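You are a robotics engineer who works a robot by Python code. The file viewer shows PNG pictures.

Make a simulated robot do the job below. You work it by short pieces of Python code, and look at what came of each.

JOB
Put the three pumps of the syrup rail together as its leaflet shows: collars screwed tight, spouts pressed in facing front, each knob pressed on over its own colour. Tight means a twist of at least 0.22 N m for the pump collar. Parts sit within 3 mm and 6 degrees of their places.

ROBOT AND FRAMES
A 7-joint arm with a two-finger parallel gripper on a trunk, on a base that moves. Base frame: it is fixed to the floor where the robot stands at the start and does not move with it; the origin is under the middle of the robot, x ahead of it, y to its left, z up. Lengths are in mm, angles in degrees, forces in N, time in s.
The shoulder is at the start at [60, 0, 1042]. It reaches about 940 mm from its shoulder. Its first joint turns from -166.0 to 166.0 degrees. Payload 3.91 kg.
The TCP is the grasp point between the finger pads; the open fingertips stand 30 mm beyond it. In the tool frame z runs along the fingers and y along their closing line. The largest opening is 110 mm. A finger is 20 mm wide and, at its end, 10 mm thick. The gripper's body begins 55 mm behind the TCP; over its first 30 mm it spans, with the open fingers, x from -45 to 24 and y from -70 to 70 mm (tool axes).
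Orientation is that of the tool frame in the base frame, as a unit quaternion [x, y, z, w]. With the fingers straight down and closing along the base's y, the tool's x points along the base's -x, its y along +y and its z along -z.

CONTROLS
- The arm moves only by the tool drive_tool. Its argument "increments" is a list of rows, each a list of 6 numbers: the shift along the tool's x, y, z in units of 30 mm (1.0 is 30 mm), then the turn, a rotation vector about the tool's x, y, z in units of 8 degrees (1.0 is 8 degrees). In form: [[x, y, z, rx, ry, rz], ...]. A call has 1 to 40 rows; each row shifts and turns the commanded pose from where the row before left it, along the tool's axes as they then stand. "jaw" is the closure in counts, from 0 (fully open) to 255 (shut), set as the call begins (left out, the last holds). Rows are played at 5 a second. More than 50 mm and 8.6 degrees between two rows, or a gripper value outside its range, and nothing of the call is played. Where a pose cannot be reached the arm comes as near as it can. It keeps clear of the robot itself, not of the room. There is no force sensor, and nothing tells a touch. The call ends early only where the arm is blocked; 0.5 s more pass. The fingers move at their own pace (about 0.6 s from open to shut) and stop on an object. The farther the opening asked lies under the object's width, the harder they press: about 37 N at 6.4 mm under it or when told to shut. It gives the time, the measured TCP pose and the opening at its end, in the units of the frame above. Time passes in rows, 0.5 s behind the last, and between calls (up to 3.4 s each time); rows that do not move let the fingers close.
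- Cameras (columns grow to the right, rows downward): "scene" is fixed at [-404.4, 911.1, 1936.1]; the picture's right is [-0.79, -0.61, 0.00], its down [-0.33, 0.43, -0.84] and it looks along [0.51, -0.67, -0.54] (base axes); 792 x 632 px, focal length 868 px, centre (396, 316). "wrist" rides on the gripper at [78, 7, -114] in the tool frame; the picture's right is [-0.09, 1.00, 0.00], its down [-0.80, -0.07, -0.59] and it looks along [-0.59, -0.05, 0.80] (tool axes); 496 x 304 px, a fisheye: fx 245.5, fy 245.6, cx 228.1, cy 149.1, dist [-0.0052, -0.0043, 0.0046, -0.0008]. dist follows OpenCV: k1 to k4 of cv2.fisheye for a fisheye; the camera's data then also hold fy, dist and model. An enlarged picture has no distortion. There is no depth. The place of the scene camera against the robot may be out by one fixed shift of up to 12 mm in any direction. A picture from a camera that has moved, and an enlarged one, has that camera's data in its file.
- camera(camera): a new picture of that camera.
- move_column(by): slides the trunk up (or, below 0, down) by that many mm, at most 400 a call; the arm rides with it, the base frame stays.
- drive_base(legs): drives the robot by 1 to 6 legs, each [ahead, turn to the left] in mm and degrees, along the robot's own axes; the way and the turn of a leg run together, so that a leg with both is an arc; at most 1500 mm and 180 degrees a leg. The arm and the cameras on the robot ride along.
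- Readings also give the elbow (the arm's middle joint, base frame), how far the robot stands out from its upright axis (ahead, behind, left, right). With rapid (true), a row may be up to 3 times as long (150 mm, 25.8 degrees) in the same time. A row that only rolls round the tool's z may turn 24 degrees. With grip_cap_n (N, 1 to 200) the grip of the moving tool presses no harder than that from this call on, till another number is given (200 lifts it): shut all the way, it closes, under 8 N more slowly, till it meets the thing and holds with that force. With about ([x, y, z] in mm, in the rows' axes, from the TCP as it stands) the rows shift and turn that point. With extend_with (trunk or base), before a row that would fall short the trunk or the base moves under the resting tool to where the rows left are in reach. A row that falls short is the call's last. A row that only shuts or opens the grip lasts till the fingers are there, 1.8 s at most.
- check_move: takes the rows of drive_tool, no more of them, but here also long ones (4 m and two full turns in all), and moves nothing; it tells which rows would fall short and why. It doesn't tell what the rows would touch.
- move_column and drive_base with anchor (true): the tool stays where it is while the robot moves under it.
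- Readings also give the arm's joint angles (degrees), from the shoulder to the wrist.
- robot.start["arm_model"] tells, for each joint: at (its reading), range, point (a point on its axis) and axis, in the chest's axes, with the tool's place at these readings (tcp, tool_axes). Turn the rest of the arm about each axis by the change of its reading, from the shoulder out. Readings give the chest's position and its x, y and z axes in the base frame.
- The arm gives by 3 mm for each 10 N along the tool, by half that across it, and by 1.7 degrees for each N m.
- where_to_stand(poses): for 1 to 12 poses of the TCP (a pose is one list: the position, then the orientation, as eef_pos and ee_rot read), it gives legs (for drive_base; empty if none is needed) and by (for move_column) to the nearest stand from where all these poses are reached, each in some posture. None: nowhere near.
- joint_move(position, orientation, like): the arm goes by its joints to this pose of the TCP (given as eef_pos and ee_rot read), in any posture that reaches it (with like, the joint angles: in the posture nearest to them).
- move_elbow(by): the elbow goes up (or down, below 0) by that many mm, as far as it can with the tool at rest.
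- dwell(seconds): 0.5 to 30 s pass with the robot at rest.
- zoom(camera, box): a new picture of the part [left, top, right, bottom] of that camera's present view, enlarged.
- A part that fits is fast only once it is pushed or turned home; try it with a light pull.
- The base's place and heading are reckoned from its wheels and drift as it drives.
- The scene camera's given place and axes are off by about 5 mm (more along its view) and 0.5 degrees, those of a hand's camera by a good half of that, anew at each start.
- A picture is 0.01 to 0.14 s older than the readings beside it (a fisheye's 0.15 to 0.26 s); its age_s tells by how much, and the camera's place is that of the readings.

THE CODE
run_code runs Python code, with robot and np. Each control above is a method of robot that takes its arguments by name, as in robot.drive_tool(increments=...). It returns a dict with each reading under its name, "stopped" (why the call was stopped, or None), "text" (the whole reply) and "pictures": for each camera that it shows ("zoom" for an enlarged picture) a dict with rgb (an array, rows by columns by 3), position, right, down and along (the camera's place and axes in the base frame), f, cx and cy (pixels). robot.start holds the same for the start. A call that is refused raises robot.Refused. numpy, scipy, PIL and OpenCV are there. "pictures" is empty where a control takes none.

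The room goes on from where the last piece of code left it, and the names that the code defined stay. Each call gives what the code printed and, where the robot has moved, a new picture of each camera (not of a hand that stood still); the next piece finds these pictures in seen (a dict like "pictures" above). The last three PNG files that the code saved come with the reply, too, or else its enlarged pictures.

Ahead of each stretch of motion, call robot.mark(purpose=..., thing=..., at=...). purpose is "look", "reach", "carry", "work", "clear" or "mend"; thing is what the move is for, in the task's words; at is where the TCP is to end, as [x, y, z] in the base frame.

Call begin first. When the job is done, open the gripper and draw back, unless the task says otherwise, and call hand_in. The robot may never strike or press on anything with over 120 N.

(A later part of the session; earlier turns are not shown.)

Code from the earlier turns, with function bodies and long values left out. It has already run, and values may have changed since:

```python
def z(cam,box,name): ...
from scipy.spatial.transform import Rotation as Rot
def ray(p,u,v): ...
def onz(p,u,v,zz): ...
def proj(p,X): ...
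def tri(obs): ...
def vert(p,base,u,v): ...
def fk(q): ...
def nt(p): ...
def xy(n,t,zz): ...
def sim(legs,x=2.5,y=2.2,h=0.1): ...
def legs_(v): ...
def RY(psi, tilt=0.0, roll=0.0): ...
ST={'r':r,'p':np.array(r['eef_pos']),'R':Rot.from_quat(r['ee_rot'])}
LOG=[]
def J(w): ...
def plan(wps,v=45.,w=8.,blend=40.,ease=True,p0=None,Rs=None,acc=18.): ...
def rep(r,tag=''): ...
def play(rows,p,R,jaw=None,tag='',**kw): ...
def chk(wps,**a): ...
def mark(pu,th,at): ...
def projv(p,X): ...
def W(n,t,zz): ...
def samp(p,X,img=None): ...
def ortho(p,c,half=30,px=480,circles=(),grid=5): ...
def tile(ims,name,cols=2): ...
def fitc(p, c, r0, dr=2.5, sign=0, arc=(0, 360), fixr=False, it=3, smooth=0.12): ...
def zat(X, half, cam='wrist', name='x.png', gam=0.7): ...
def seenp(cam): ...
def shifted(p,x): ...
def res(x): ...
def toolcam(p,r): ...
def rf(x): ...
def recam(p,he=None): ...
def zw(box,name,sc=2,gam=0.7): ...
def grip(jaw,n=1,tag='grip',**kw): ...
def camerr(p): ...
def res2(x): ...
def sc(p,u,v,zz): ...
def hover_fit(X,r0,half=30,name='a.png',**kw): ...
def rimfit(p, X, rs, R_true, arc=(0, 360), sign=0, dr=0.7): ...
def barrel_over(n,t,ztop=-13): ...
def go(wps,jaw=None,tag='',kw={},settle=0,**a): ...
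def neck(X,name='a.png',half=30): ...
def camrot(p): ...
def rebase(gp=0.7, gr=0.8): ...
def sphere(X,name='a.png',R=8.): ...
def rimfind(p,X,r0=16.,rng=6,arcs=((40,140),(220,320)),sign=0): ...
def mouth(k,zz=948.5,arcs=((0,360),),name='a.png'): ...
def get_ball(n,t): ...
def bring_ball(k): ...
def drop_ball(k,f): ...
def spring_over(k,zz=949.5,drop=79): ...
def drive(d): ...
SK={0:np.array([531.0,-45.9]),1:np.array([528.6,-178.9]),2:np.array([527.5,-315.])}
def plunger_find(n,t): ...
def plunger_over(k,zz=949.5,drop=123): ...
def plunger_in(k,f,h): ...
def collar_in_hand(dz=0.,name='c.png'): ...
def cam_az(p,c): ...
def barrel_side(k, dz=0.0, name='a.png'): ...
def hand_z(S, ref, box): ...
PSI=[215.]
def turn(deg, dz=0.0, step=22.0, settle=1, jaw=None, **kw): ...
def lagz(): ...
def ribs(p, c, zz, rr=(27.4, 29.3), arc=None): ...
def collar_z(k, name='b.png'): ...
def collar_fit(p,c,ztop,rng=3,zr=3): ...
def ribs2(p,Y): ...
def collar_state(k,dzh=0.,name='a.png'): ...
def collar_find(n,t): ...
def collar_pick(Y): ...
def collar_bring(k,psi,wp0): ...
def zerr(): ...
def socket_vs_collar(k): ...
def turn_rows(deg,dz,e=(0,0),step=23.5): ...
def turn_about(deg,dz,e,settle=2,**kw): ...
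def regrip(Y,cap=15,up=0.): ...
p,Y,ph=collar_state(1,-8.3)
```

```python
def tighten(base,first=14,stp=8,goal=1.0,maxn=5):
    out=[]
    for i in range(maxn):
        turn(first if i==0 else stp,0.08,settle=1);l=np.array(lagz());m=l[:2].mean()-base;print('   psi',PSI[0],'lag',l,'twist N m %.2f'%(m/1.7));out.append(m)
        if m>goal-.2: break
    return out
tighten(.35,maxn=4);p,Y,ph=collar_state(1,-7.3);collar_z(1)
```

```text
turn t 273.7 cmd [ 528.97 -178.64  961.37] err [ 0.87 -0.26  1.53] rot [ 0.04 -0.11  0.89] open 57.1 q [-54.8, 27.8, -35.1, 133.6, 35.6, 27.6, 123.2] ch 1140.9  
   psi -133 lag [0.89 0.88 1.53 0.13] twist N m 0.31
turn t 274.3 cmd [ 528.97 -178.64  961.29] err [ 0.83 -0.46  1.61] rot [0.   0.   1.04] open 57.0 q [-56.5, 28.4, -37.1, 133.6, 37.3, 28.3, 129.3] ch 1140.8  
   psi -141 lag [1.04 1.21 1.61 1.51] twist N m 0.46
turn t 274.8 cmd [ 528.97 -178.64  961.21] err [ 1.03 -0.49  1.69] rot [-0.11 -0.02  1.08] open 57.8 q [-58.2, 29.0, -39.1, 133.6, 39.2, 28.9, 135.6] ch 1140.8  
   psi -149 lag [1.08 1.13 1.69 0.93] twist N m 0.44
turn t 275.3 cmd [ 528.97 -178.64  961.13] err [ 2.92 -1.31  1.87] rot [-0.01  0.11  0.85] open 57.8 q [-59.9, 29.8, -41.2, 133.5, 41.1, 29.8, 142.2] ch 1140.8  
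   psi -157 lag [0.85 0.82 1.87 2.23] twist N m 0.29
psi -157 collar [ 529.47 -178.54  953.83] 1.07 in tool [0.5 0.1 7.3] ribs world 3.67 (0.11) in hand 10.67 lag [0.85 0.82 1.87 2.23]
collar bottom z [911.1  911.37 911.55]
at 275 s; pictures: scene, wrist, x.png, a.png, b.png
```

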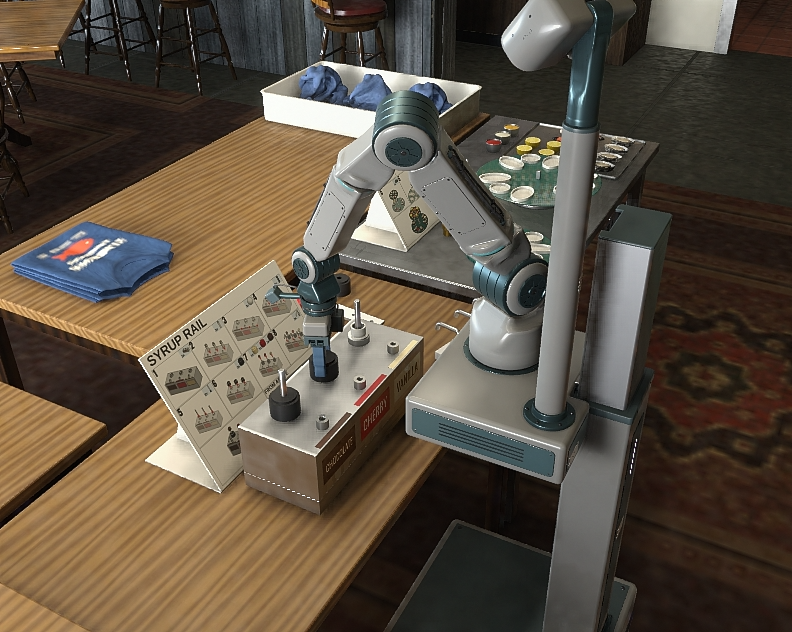

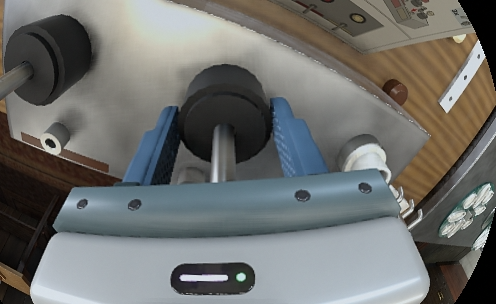

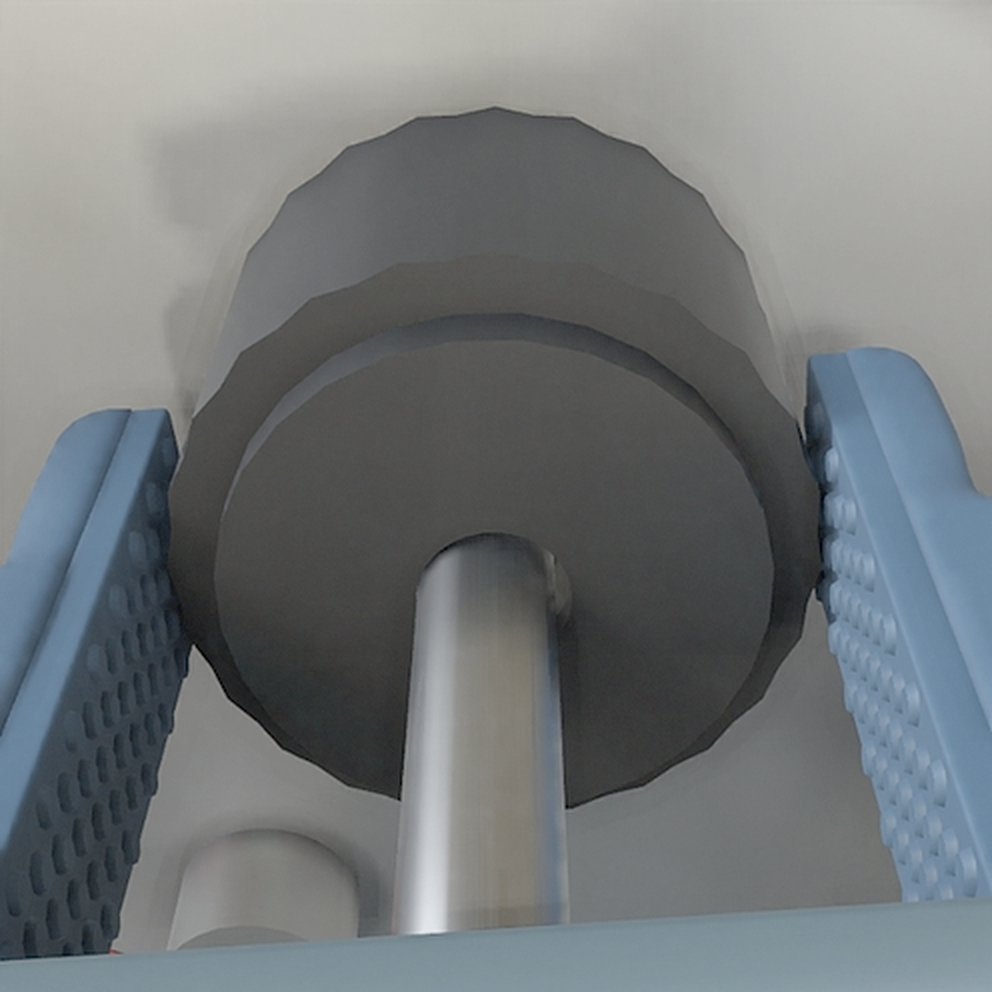

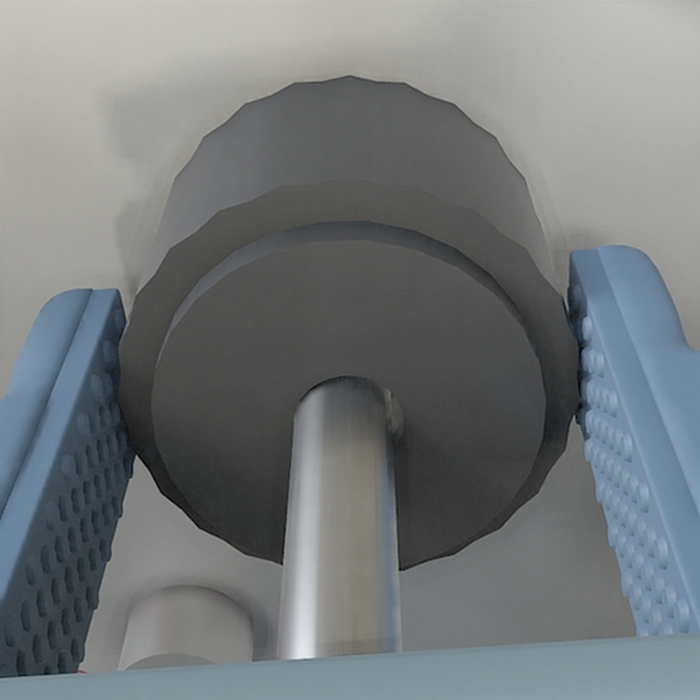

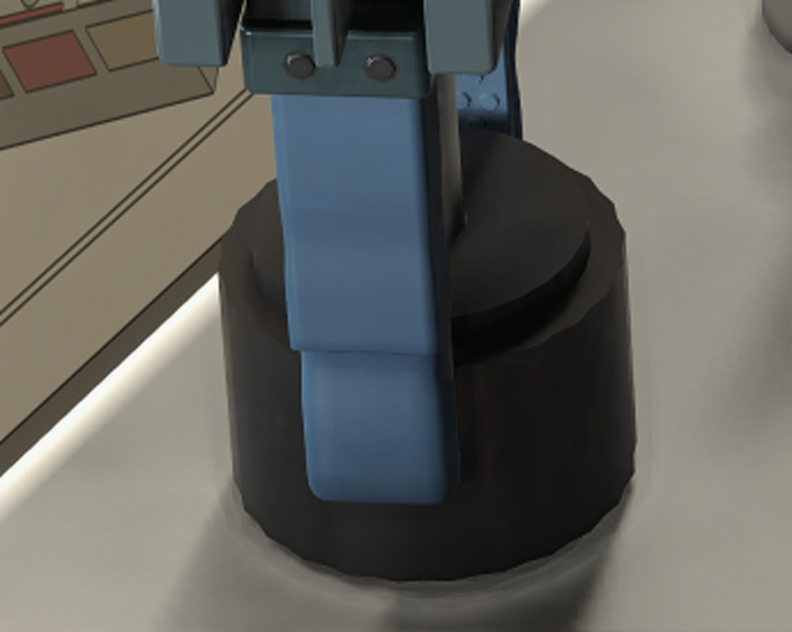

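```python
def psi_of(R):
    best=min(np.arange(-180,180,.5),key=lambda s:(RY(s).inv()*R).magnitude());return best
for p_,R_,r_ in LOG[-32:-16]: print(r_['time'],nt(p_),psi_of(R_),r_['opening'],r_['joint angles'])
```

```text
213.0 [531.32 -43.04 967.1 ] -130.0 69.4 [-4.5, 38.3, 45.1, 119.4, -43.4, 40.2, -151.4]
215.0 [531.66 -43.47 967.1 ] -130.0 57.0 [-4.3, 38.3, 45.2, 119.7, -43.4, 40.0, -151.5]
218.9 [531.66 -43.47 964.2 ] -122.0 56.9 [-74.2, 37.3, -41.8, 119.6, 40.8, 38.4, 127.4]
219.4 [531.66 -43.47 964.2 ] -122.0 70.1 [-74.5, 37.6, -42.1, 119.3, 40.3, 38.5, 127.6]
221.7 [531.66 -43.47 964.2 ] 58.0 70.1 [-37.9, 30.1, 3.2, 119.5, -3.6, 30.5, -14.1]
223.2 [529.53 -44.32 964.2 ] 58.0 57.2 [-38.0, 29.9, 3.1, 120.1, -3.6, 30.2, -14.0]
224.3 [529.53 -44.32 963.8 ] 10.0 57.2 [-47.6, 30.2, -8.5, 120.0, 8.5, 30.5, 23.4]
225.1 [529.53 -44.32 963.75] 0.0 57.0 [-51.5, 30.4, -13.1, 120.0, 12.9, 31.1, 29.6]
225.9 [529.53 -44.32 963.7 ] -10.0 57.2 [-53.6, 30.8, -15.6, 119.8, 14.9, 31.6, 37.2]
226.7 [529.53 -44.32 963.65] -20.0 57.7 [-55.5, 31.0, -18.0, 119.8, 17.3, 31.9, 45.1]
227.5 [529.53 -44.32 963.6 ] -30.0 57.8 [-57.7, 31.2, -20.5, 120.0, 19.5, 32.0, 53.0]
228.2 [529.53 -44.32 963.6 ] -38.0 57.3 [-59.1, 31.4, -22.2, 120.1, 21.5, 32.2, 59.0]
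229.1 [529.53 -44.32 963.6 ] -38.0 78.1 [-59.3, 31.4, -22.5, 120.2, 21.7, 32.1, 59.7]
235.1 [ 854. -431.  850.] 90.0 78.1 [6.5, 67.4, -5.7, 62.7, 6.5, 50.3, -102.6]
236.2 [ 853.6  -432.4   808.95] 90.0 78.1 [7.0, 72.1, -5.2, 60.0, 6.2, 48.3, -102.5]
237.3 [ 853.6  -432.4   808.95] 90.0 53.8 [7.0, 72.1, -5.2, 59.9, 6.2, 48.4, -102.5]
at 275 s; pictures: none, as the robot has not moved
```

```python
c=nt(ST['p'])
wp=[(xy(c[0],c[1],1062),RY(-150)),(xy(600,-350,1085),RY(-70)),(xy(720,-560,1010),RY(30)),(xy(798,-679,900),RY(90)),(xy(798,-679,850),RY(90),18)]
rows,p2,q2=plan(wp,blend=30);print(len(rows));print(robot.check_move(increments=rows[:40])['text']);print(np.round([nt(p) for p in p2]))
```

```text
37
every row is in reach
[[ 529. -179.  961.]
 [ 529. -179.  978.]
 [ 529. -179. 1012.]
 [ 530. -181. 1049.]
 [ 534. -190. 1062.]
 [ 540. -206. 1066.]
 [ 547. -223. 1068.]
 [ 554. -239. 1070.]
 [ 561. -256. 1072.]
 [ 568. -273. 1075.]
 [ 575. -290. 1077.]
 [ 582. -307. 1079.]
 [ 589. -323. 1081.]
 [ 596. -340. 1083.]
 [ 604. -357. 1081.]
 [ 613. -373. 1077.]
 [ 623. -390. 1071.]
 [ 632. -406. 1065.]
 [ 642. -423. 1059.]
 [ 651. -439. 1053.]
 [ 660. -456. 1047.]
 [ 670. -472. 1041.]
 [ 679. -489. 1035.]
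 [ 689. -505. 1030.]
 [ 698. -522. 1024.]
 [ 708. -538. 1018.]
 [ 717. -555. 1010.]
 [ 727. -571. 1000.]
 [ 737. -586.  986.]
 [ 747. -602.  971.]
 [ 758. -617.  957.]
 [ 768. -633.  943.]
 [ 778. -648.  928.]
 [ 788. -664.  914.]
 [ 795. -675.  897.]
 [ 798. -679.  880.]
 [ 798. -679.  863.]
 [ 798. -679.  850.]]
at 275 s; pictures: scene, wrist
```

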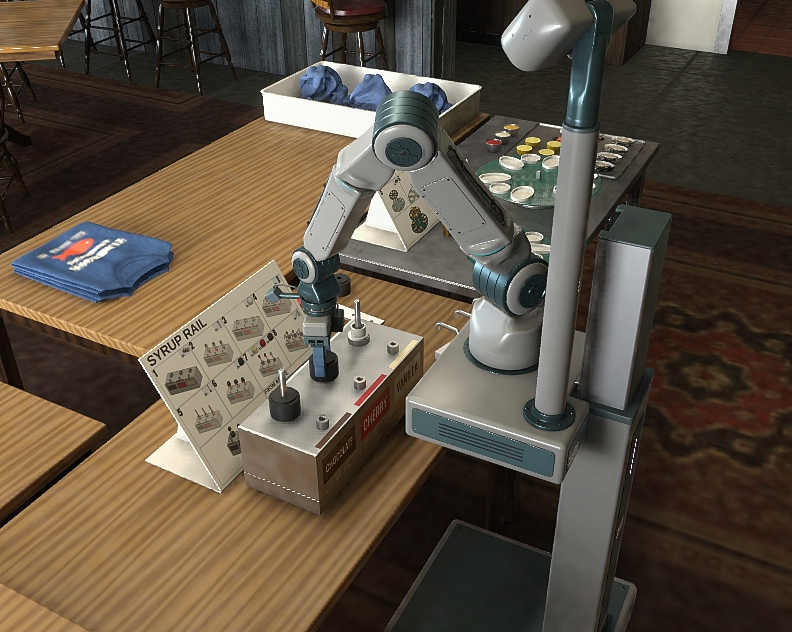

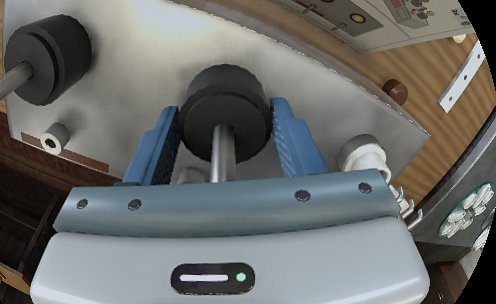

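```python
mark('clear','pump collar',xy(c[0],c[1],1062))
grip(J(78),grip_cap_n=200);l=lagz();print(np.array(l))
ST['R']=Rot.from_euler('z',.3,degrees=True)*ST['R']
mark('reach','pump collar',xy(798,-679,810))
r=go(wp,blend=30,settle=2);PSI[0]=90
Y=collar_find(798,-679)
```

```text
grip t 275.9 cmd [ 528.97 -178.64  961.13] err [ 2.95 -1.12  1.77] rot [-0.14  0.21  0.27] open 78.4 q [-59.9, 29.8, -41.3, 133.5, 41.2, 29.9, 142.6] ch 1140.8  
[0.27 0.32 1.77 2.52]
 t 283.8 cmd [ 798. -679.  850.] err [ 2.21 -1.2   3.4 ] rot [-0.01 -0.16 -0.01] open 78.4 q [31.5, 73.1, 0.4, 49.5, -0.5, 57.2, -120.5] ch 1140.1  
[ 796.8 -676.8   20. ] [ 797.1  -675.7   799.75] 1.0725240581154951
at 284 s; pictures: scene, wrist, x.png, a.png
```

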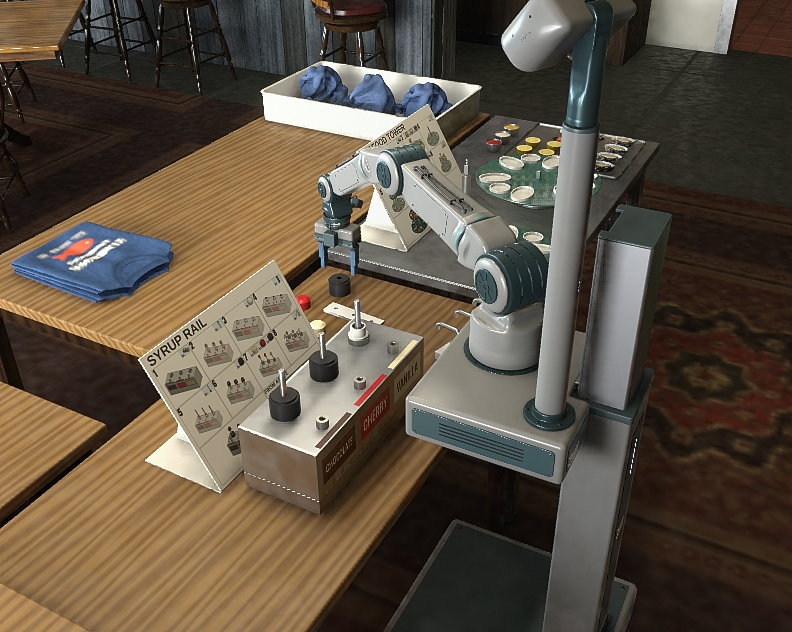

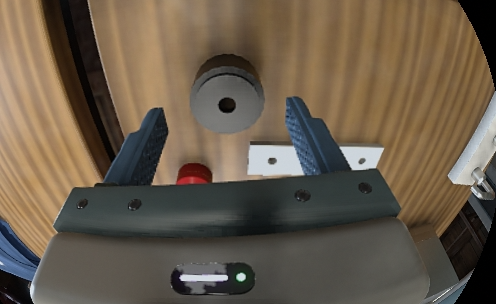

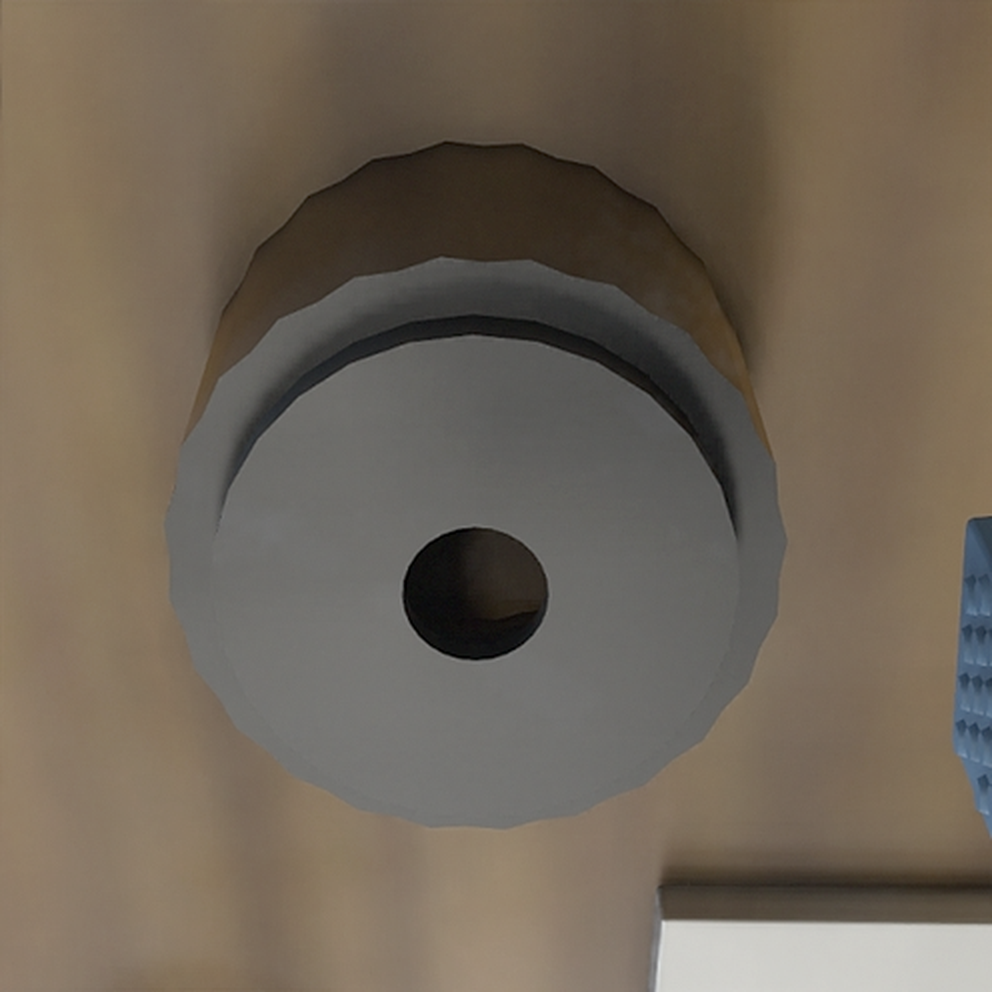

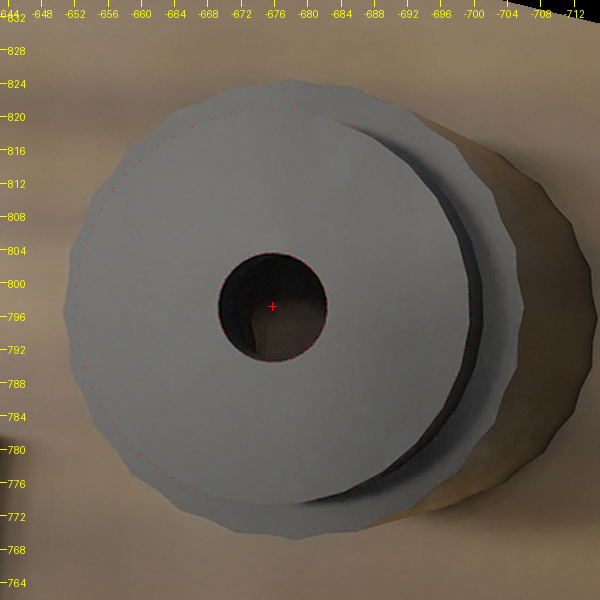

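```python
E=collar_pick(Y);print(E)
print(SK)
wp0=[(xy(Y[0],Y[1],900),RY(95)),(xy(640,-480,1085),RY(150))]
p,o=collar_bring(2,191,wp0)
```

```text
t 284.8 cmd [ 797.1  -675.7   807.75] err [ 0.6  -1.95  2.35] rot [-0.01 -0.16 -0.01] open 78.4 q [31.4, 77.6, 0.6, 47.6, -0.7, 54.7, -120.3] ch 1140.1  
grip t 285.8 cmd [ 797.1  -675.7   807.75] err [ 0.53 -1.74  2.55] rot [-0.16  0.01 -0.09] open 56.1 q [31.4, 77.6, 0.6, 47.6, -0.8, 54.8, -120.2] ch 1140.1  
psi 90 collar [ 796.9  -675.2   800.65] 1.05 in tool [-0.5  0.2  7.1] ribs world 0.95 (0.11) in hand 0.95 lag [-0.09 -0.    2.55  2.67]
[-0.5  0.2  7.1]
{0: array([529.6, -44.7]), 1: array([ 527.2, -178.9]), 2: array([ 527.5, -315. ])}
19 every row is in reach
 t 290.6 cmd [ 527.5 -315.  1070. ] err [ 0.51 -0.27  2.  ] rot [-0.23 -0.   -0.11] open 56.1 q [69.7, 16.5, 79.1, 135.0, -23.7, 44.4, -164.0] ch 1141.1  
[350.0, -50.0]
949.5 16.0 [ 529.1  -313.     16.11] [ 529.   -312.87   16.      0.95]
929.5 16.0 [ 528.7 -312.8   20. ] [ 529.   -313.16   16.      0.89]
929.5 21.5 [ 531.3  -314.     19.95] [ 531.25 -313.84   21.5     0.75]
924.5 23.0 [ 528.7  -314.     19.62] [ 528.59 -314.01   23.      0.95]
tcp [ 527.5 -315.  1070. ]
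at 291 s; pictures: scene, wrist, c.png, x.png, a.png
```

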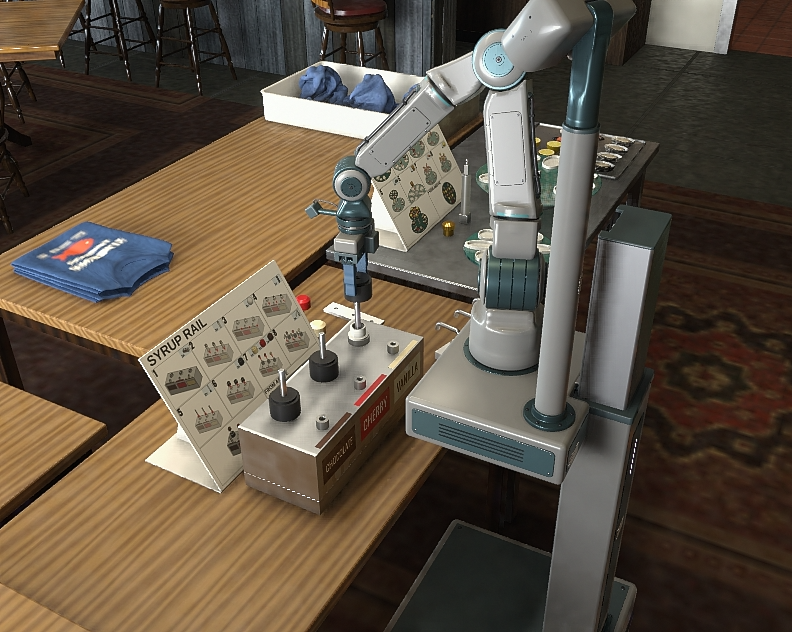

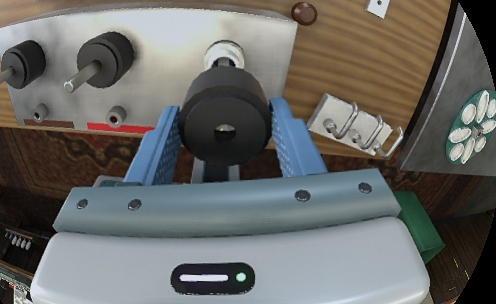

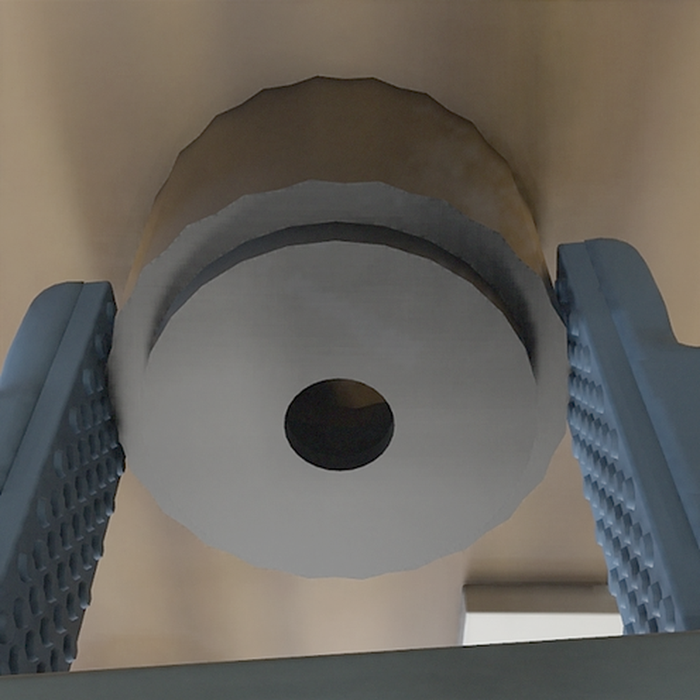

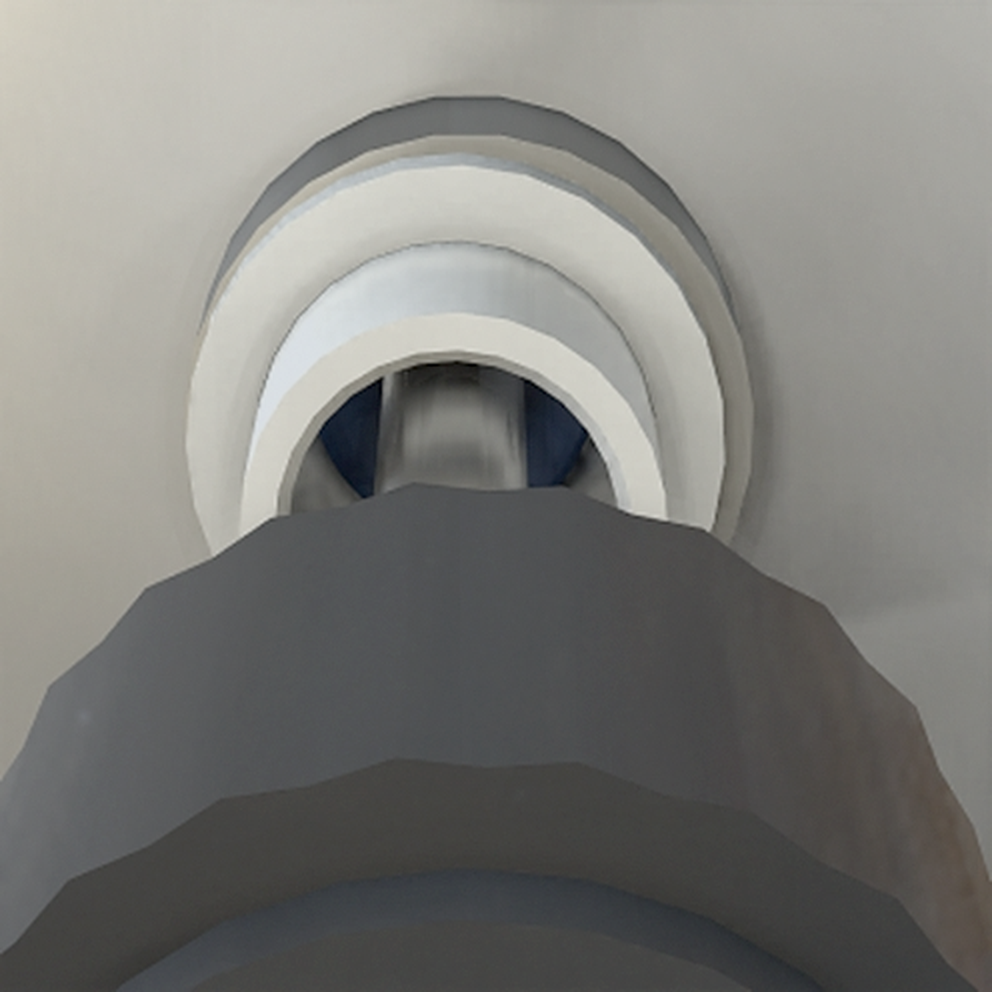

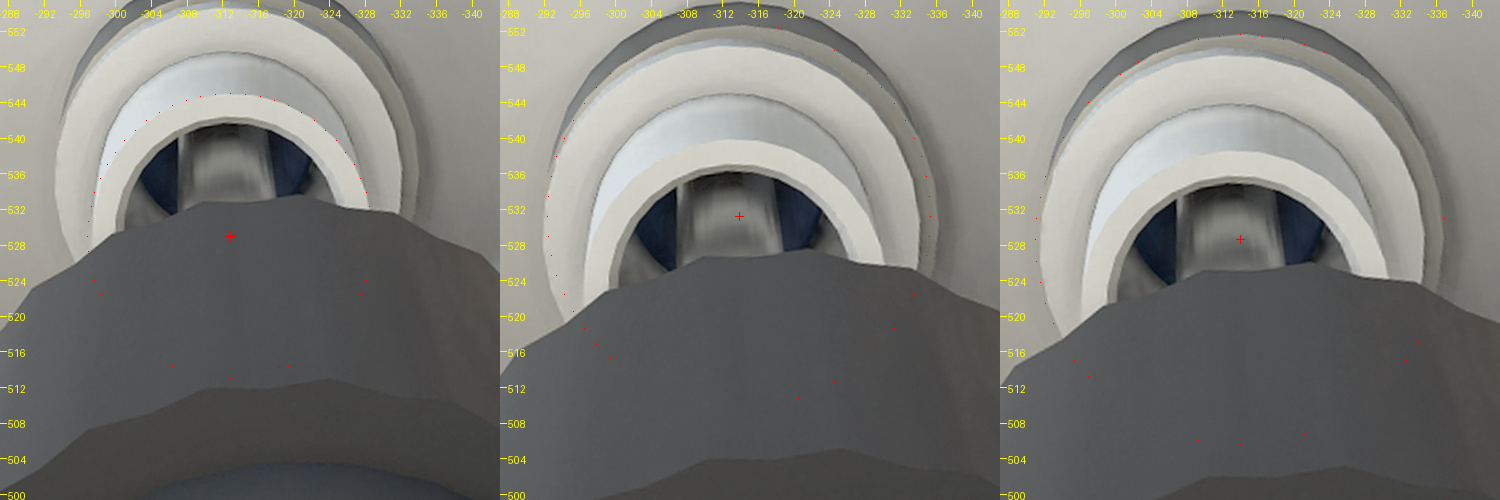

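```python
r=go([(xy(528.9,-313.1,1055),RY(189),14),(xy(528.9,-313.1,1024),RY(189),10)],blend=5,settle=3);PSI[0]=189
ez=zerr();p2,Y2,_=collar_state(2,-7.1,name='c.png')
p,o=barrel_side(2,-ez)
```

```text
t 292.2 cmd [ 528.9 -313.1 1024. ] err [ 2.25 -0.36  2.5 ] rot [-0.11  0.12 -0.08] open 56.1 q [56.9, 23.2, 66.9, 137.4, -35.3, 38.9, -151.1] ch 1141.4  
psi 189 collar [ 528.4 -313.4 1016.9] 1.04 in tool [-0.54  0.22  7.1 ] ribs world 9.90 (0.12) in hand 0.90 lag [-0.08 -0.08  2.5   1.75]
949.5 16.0 [ 531.5  -318.6     7.96] [ 531.24 -319.5    16.      0.8 ]
929.5 16.0 [ 528.7  -313.     14.74] [ 528.44 -313.36   16.      0.89]
929.5 21.5 [ 530.9  -314.4    19.16] [ 530.9  -314.32   21.5     0.77]
924.5 23.0 [ 527.9 -314.2   18. ] [ 528.04 -314.24   23.      0.91]
tcp [ 528.9 -313.1 1024. ]
at 292 s; pictures: scene, wrist, c.png, x.png, a.png
```

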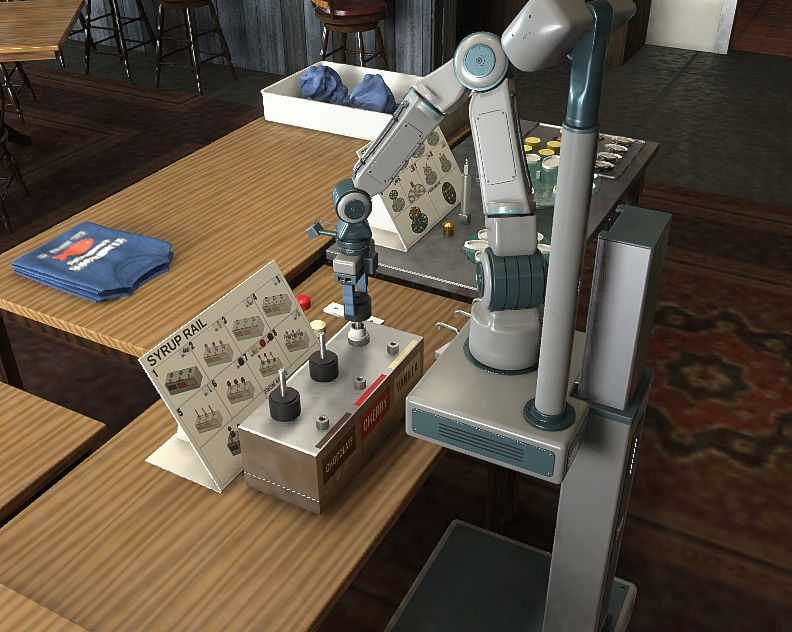

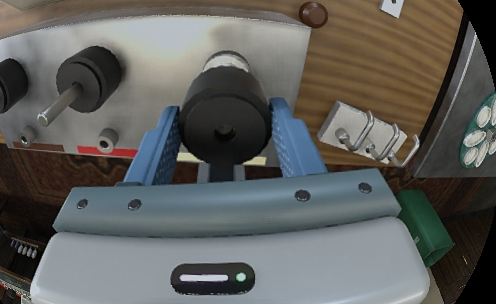

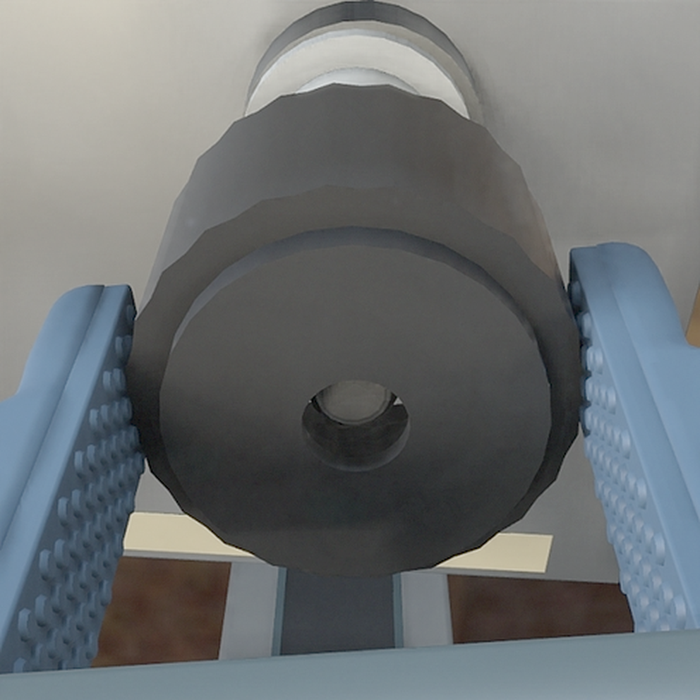

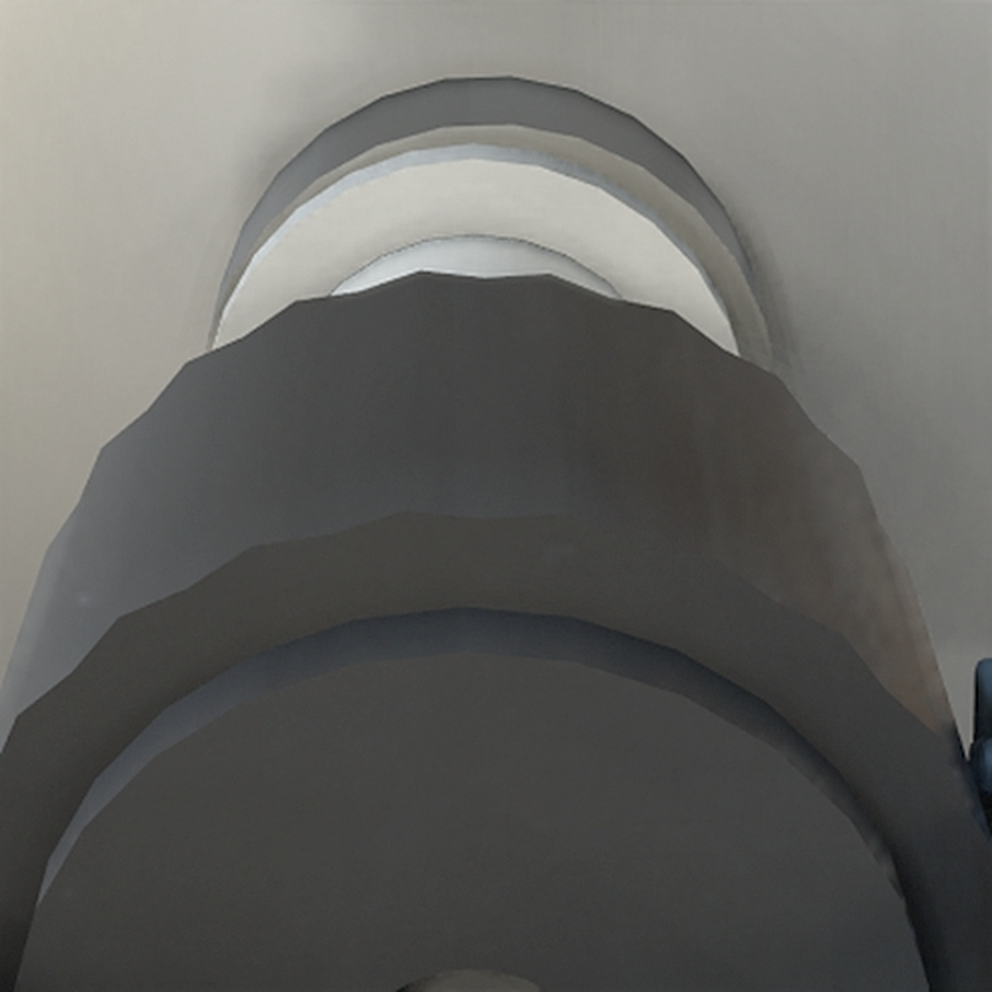

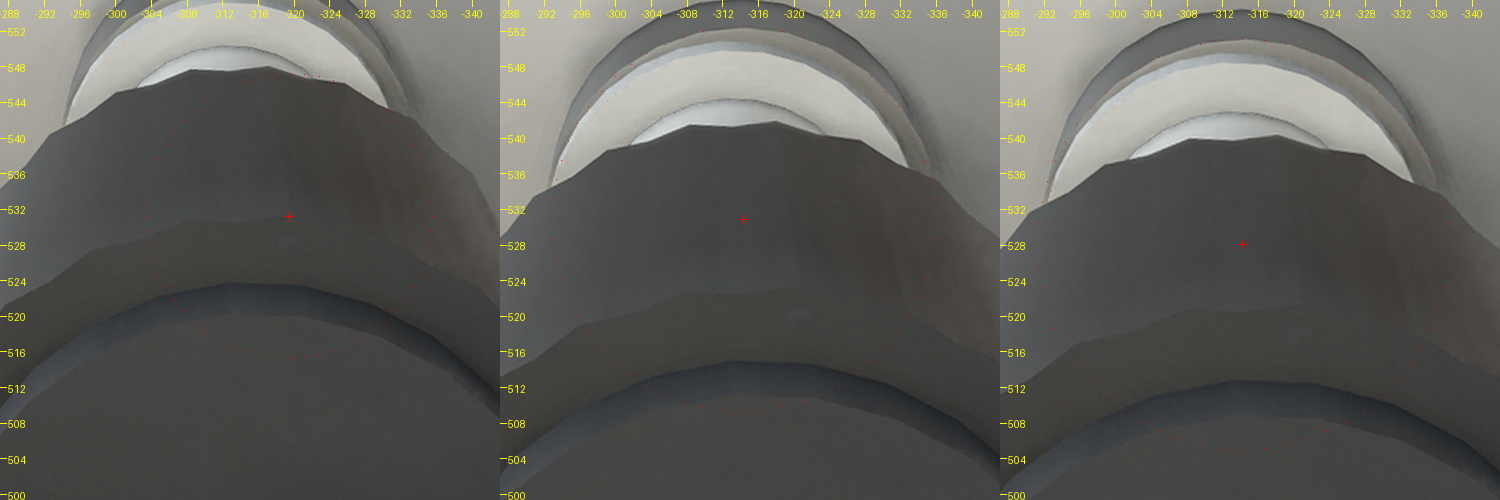

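```python
r=go([(xy(528.9,-313.2,1004),None,6)],settle=1);ez=zerr();print('ez',ez);assert ez<3.8
r=go([(xy(528.55,-313.9,990),None,12),(xy(528.55,-313.9,980),None,10),(xy(528.55,-313.9,966.3),None,5)],blend=3,settle=2)
print(np.array(lagz()));collar_z(2);p,Y,ph=collar_state(2,-7.1)
for d in (360,372,380):
    print(d,robot.check_move(increments=turn_rows(d,3))['text'])
```

```text
t 293.4 cmd [ 528.9 -313.2 1004. ] err [ 1.34 -0.82  3.1 ] rot [-0.11  0.23 -0.2 ] open 56.1 q [52.3, 25.5, 61.8, 138.0, -39.9, 36.5, -147.3] ch 1141.5  
ez 3.1739757698637163
 t 294.9 cmd [ 528.55 -313.9   966.3 ] err [ 0.85 -0.29  6.1 ] rot [-0.11  0.12 -0.08] open 56.1 q [44.5, 29.5, 52.9, 139.0, -48.4, 31.9, -139.9] ch 1142.7  
[-0.08 -0.04  6.1   5.01]
collar bottom z [920.7 921.  921.2]
psi 189 collar [ 528.05 -314.2   959.2 ] 1.04 in tool [-0.54  0.22  7.1 ] ribs world 10.12 (0.11) in hand 1.12 lag [-0.08 -0.04  6.1   5.01]
360 every row is in reach
372 every row is in reach
380 every row is in reach
at 295 s; pictures: scene, wrist, b.png, x.png, a.png
```

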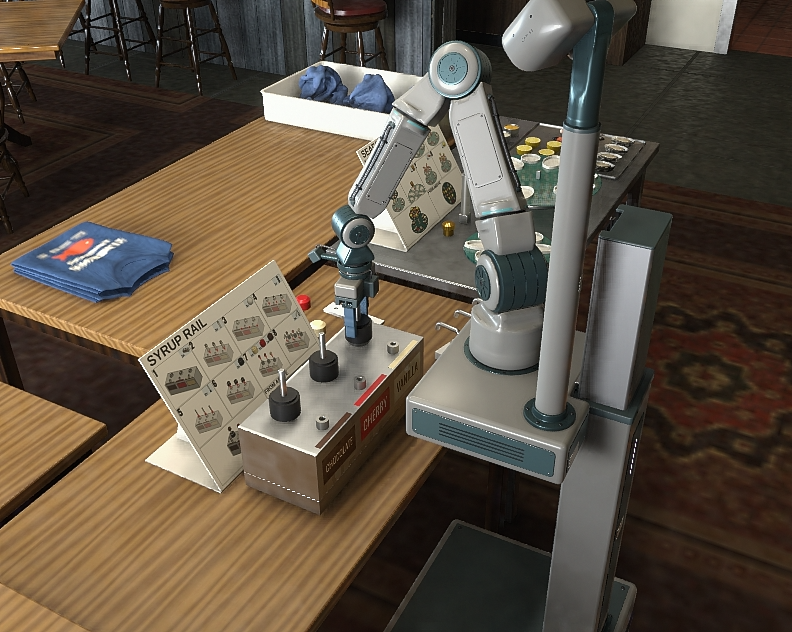

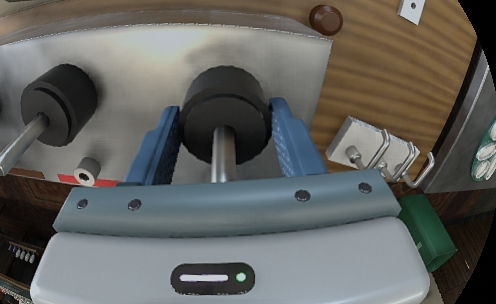

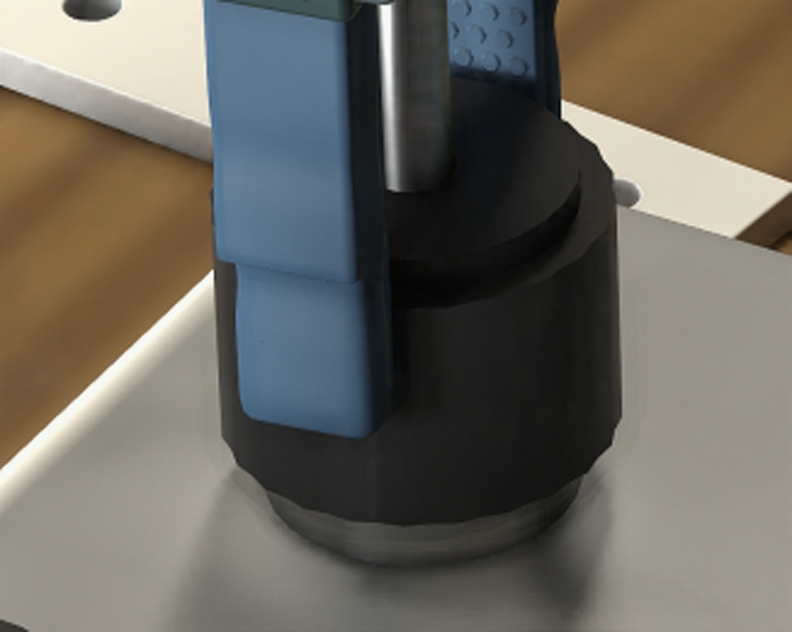

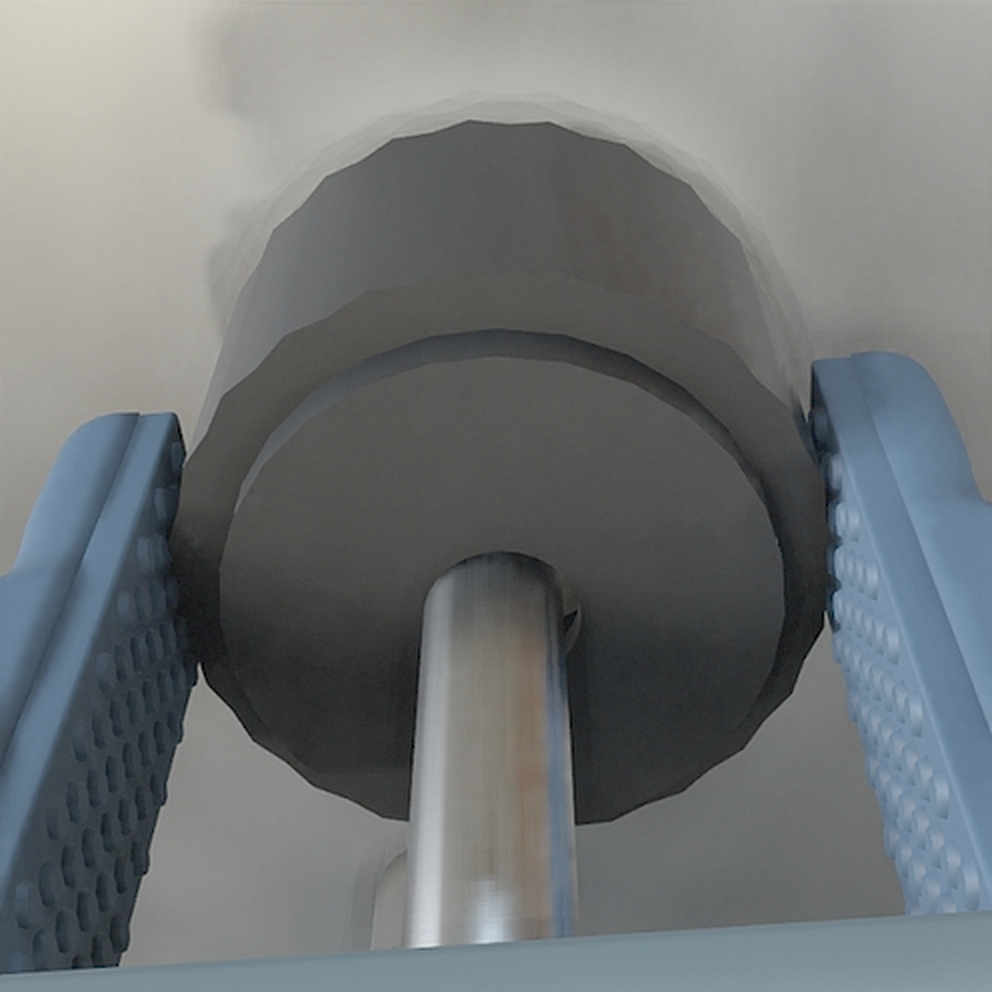

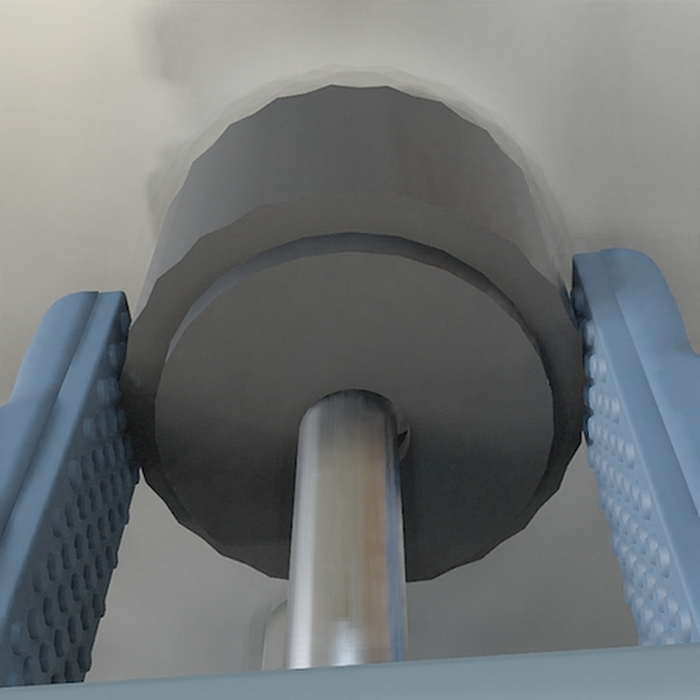

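```python
def turn_e(deg,dz,e,settle=2,**kw):
    rows=turn_rows(deg,dz);e3=np.array([e[0],e[1],0.])
    for w in rows:
        s=e3-Rot.from_euler('z',w[5]*8,degrees=True).apply(e3);w[0]=float(s[0]/30);w[1]=float(s[1]/30)
    R2=ST['R']*Rot.from_euler('z',deg,degrees=True);p2=ST['p']+ST['R'].apply(e3)-R2.apply(e3)-[0,0,dz];PSI[0]-=deg
    return play(rows+[[0.]*6]*settle,p2,R2,None,'turn',**kw)
mark('work','pump collar',xy(528.05,-314.2,964))
r=turn_e(378,2.2,(-.54,.22));print(np.array(lagz()));collar_z(2);p,Y,ph=collar_state(2,-7.1)
```

```text
turn t 299.0 cmd [ 528.62 -314.07  964.1 ] err [ 1.08 -1.38  5.2 ] rot [-0.11  0.02 -0.04] open 56.1 q [-39.7, 25.6, -42.6, 139.2, 40.0, 27.0, 152.9] ch 1142.4  
[-0.04 -0.06  5.2   5.24]
collar bottom z [915.45 917.4  917.95]
psi -189 collar [ 528.12 -314.27  957.15] 1.07 in tool [-0.46  0.28  6.95] ribs world 7.18 (0.11) in hand 1.18 lag [-0.04 -0.06  5.2   5.24]
at 299 s; pictures: scene, wrist, b.png, x.png, a.png
```

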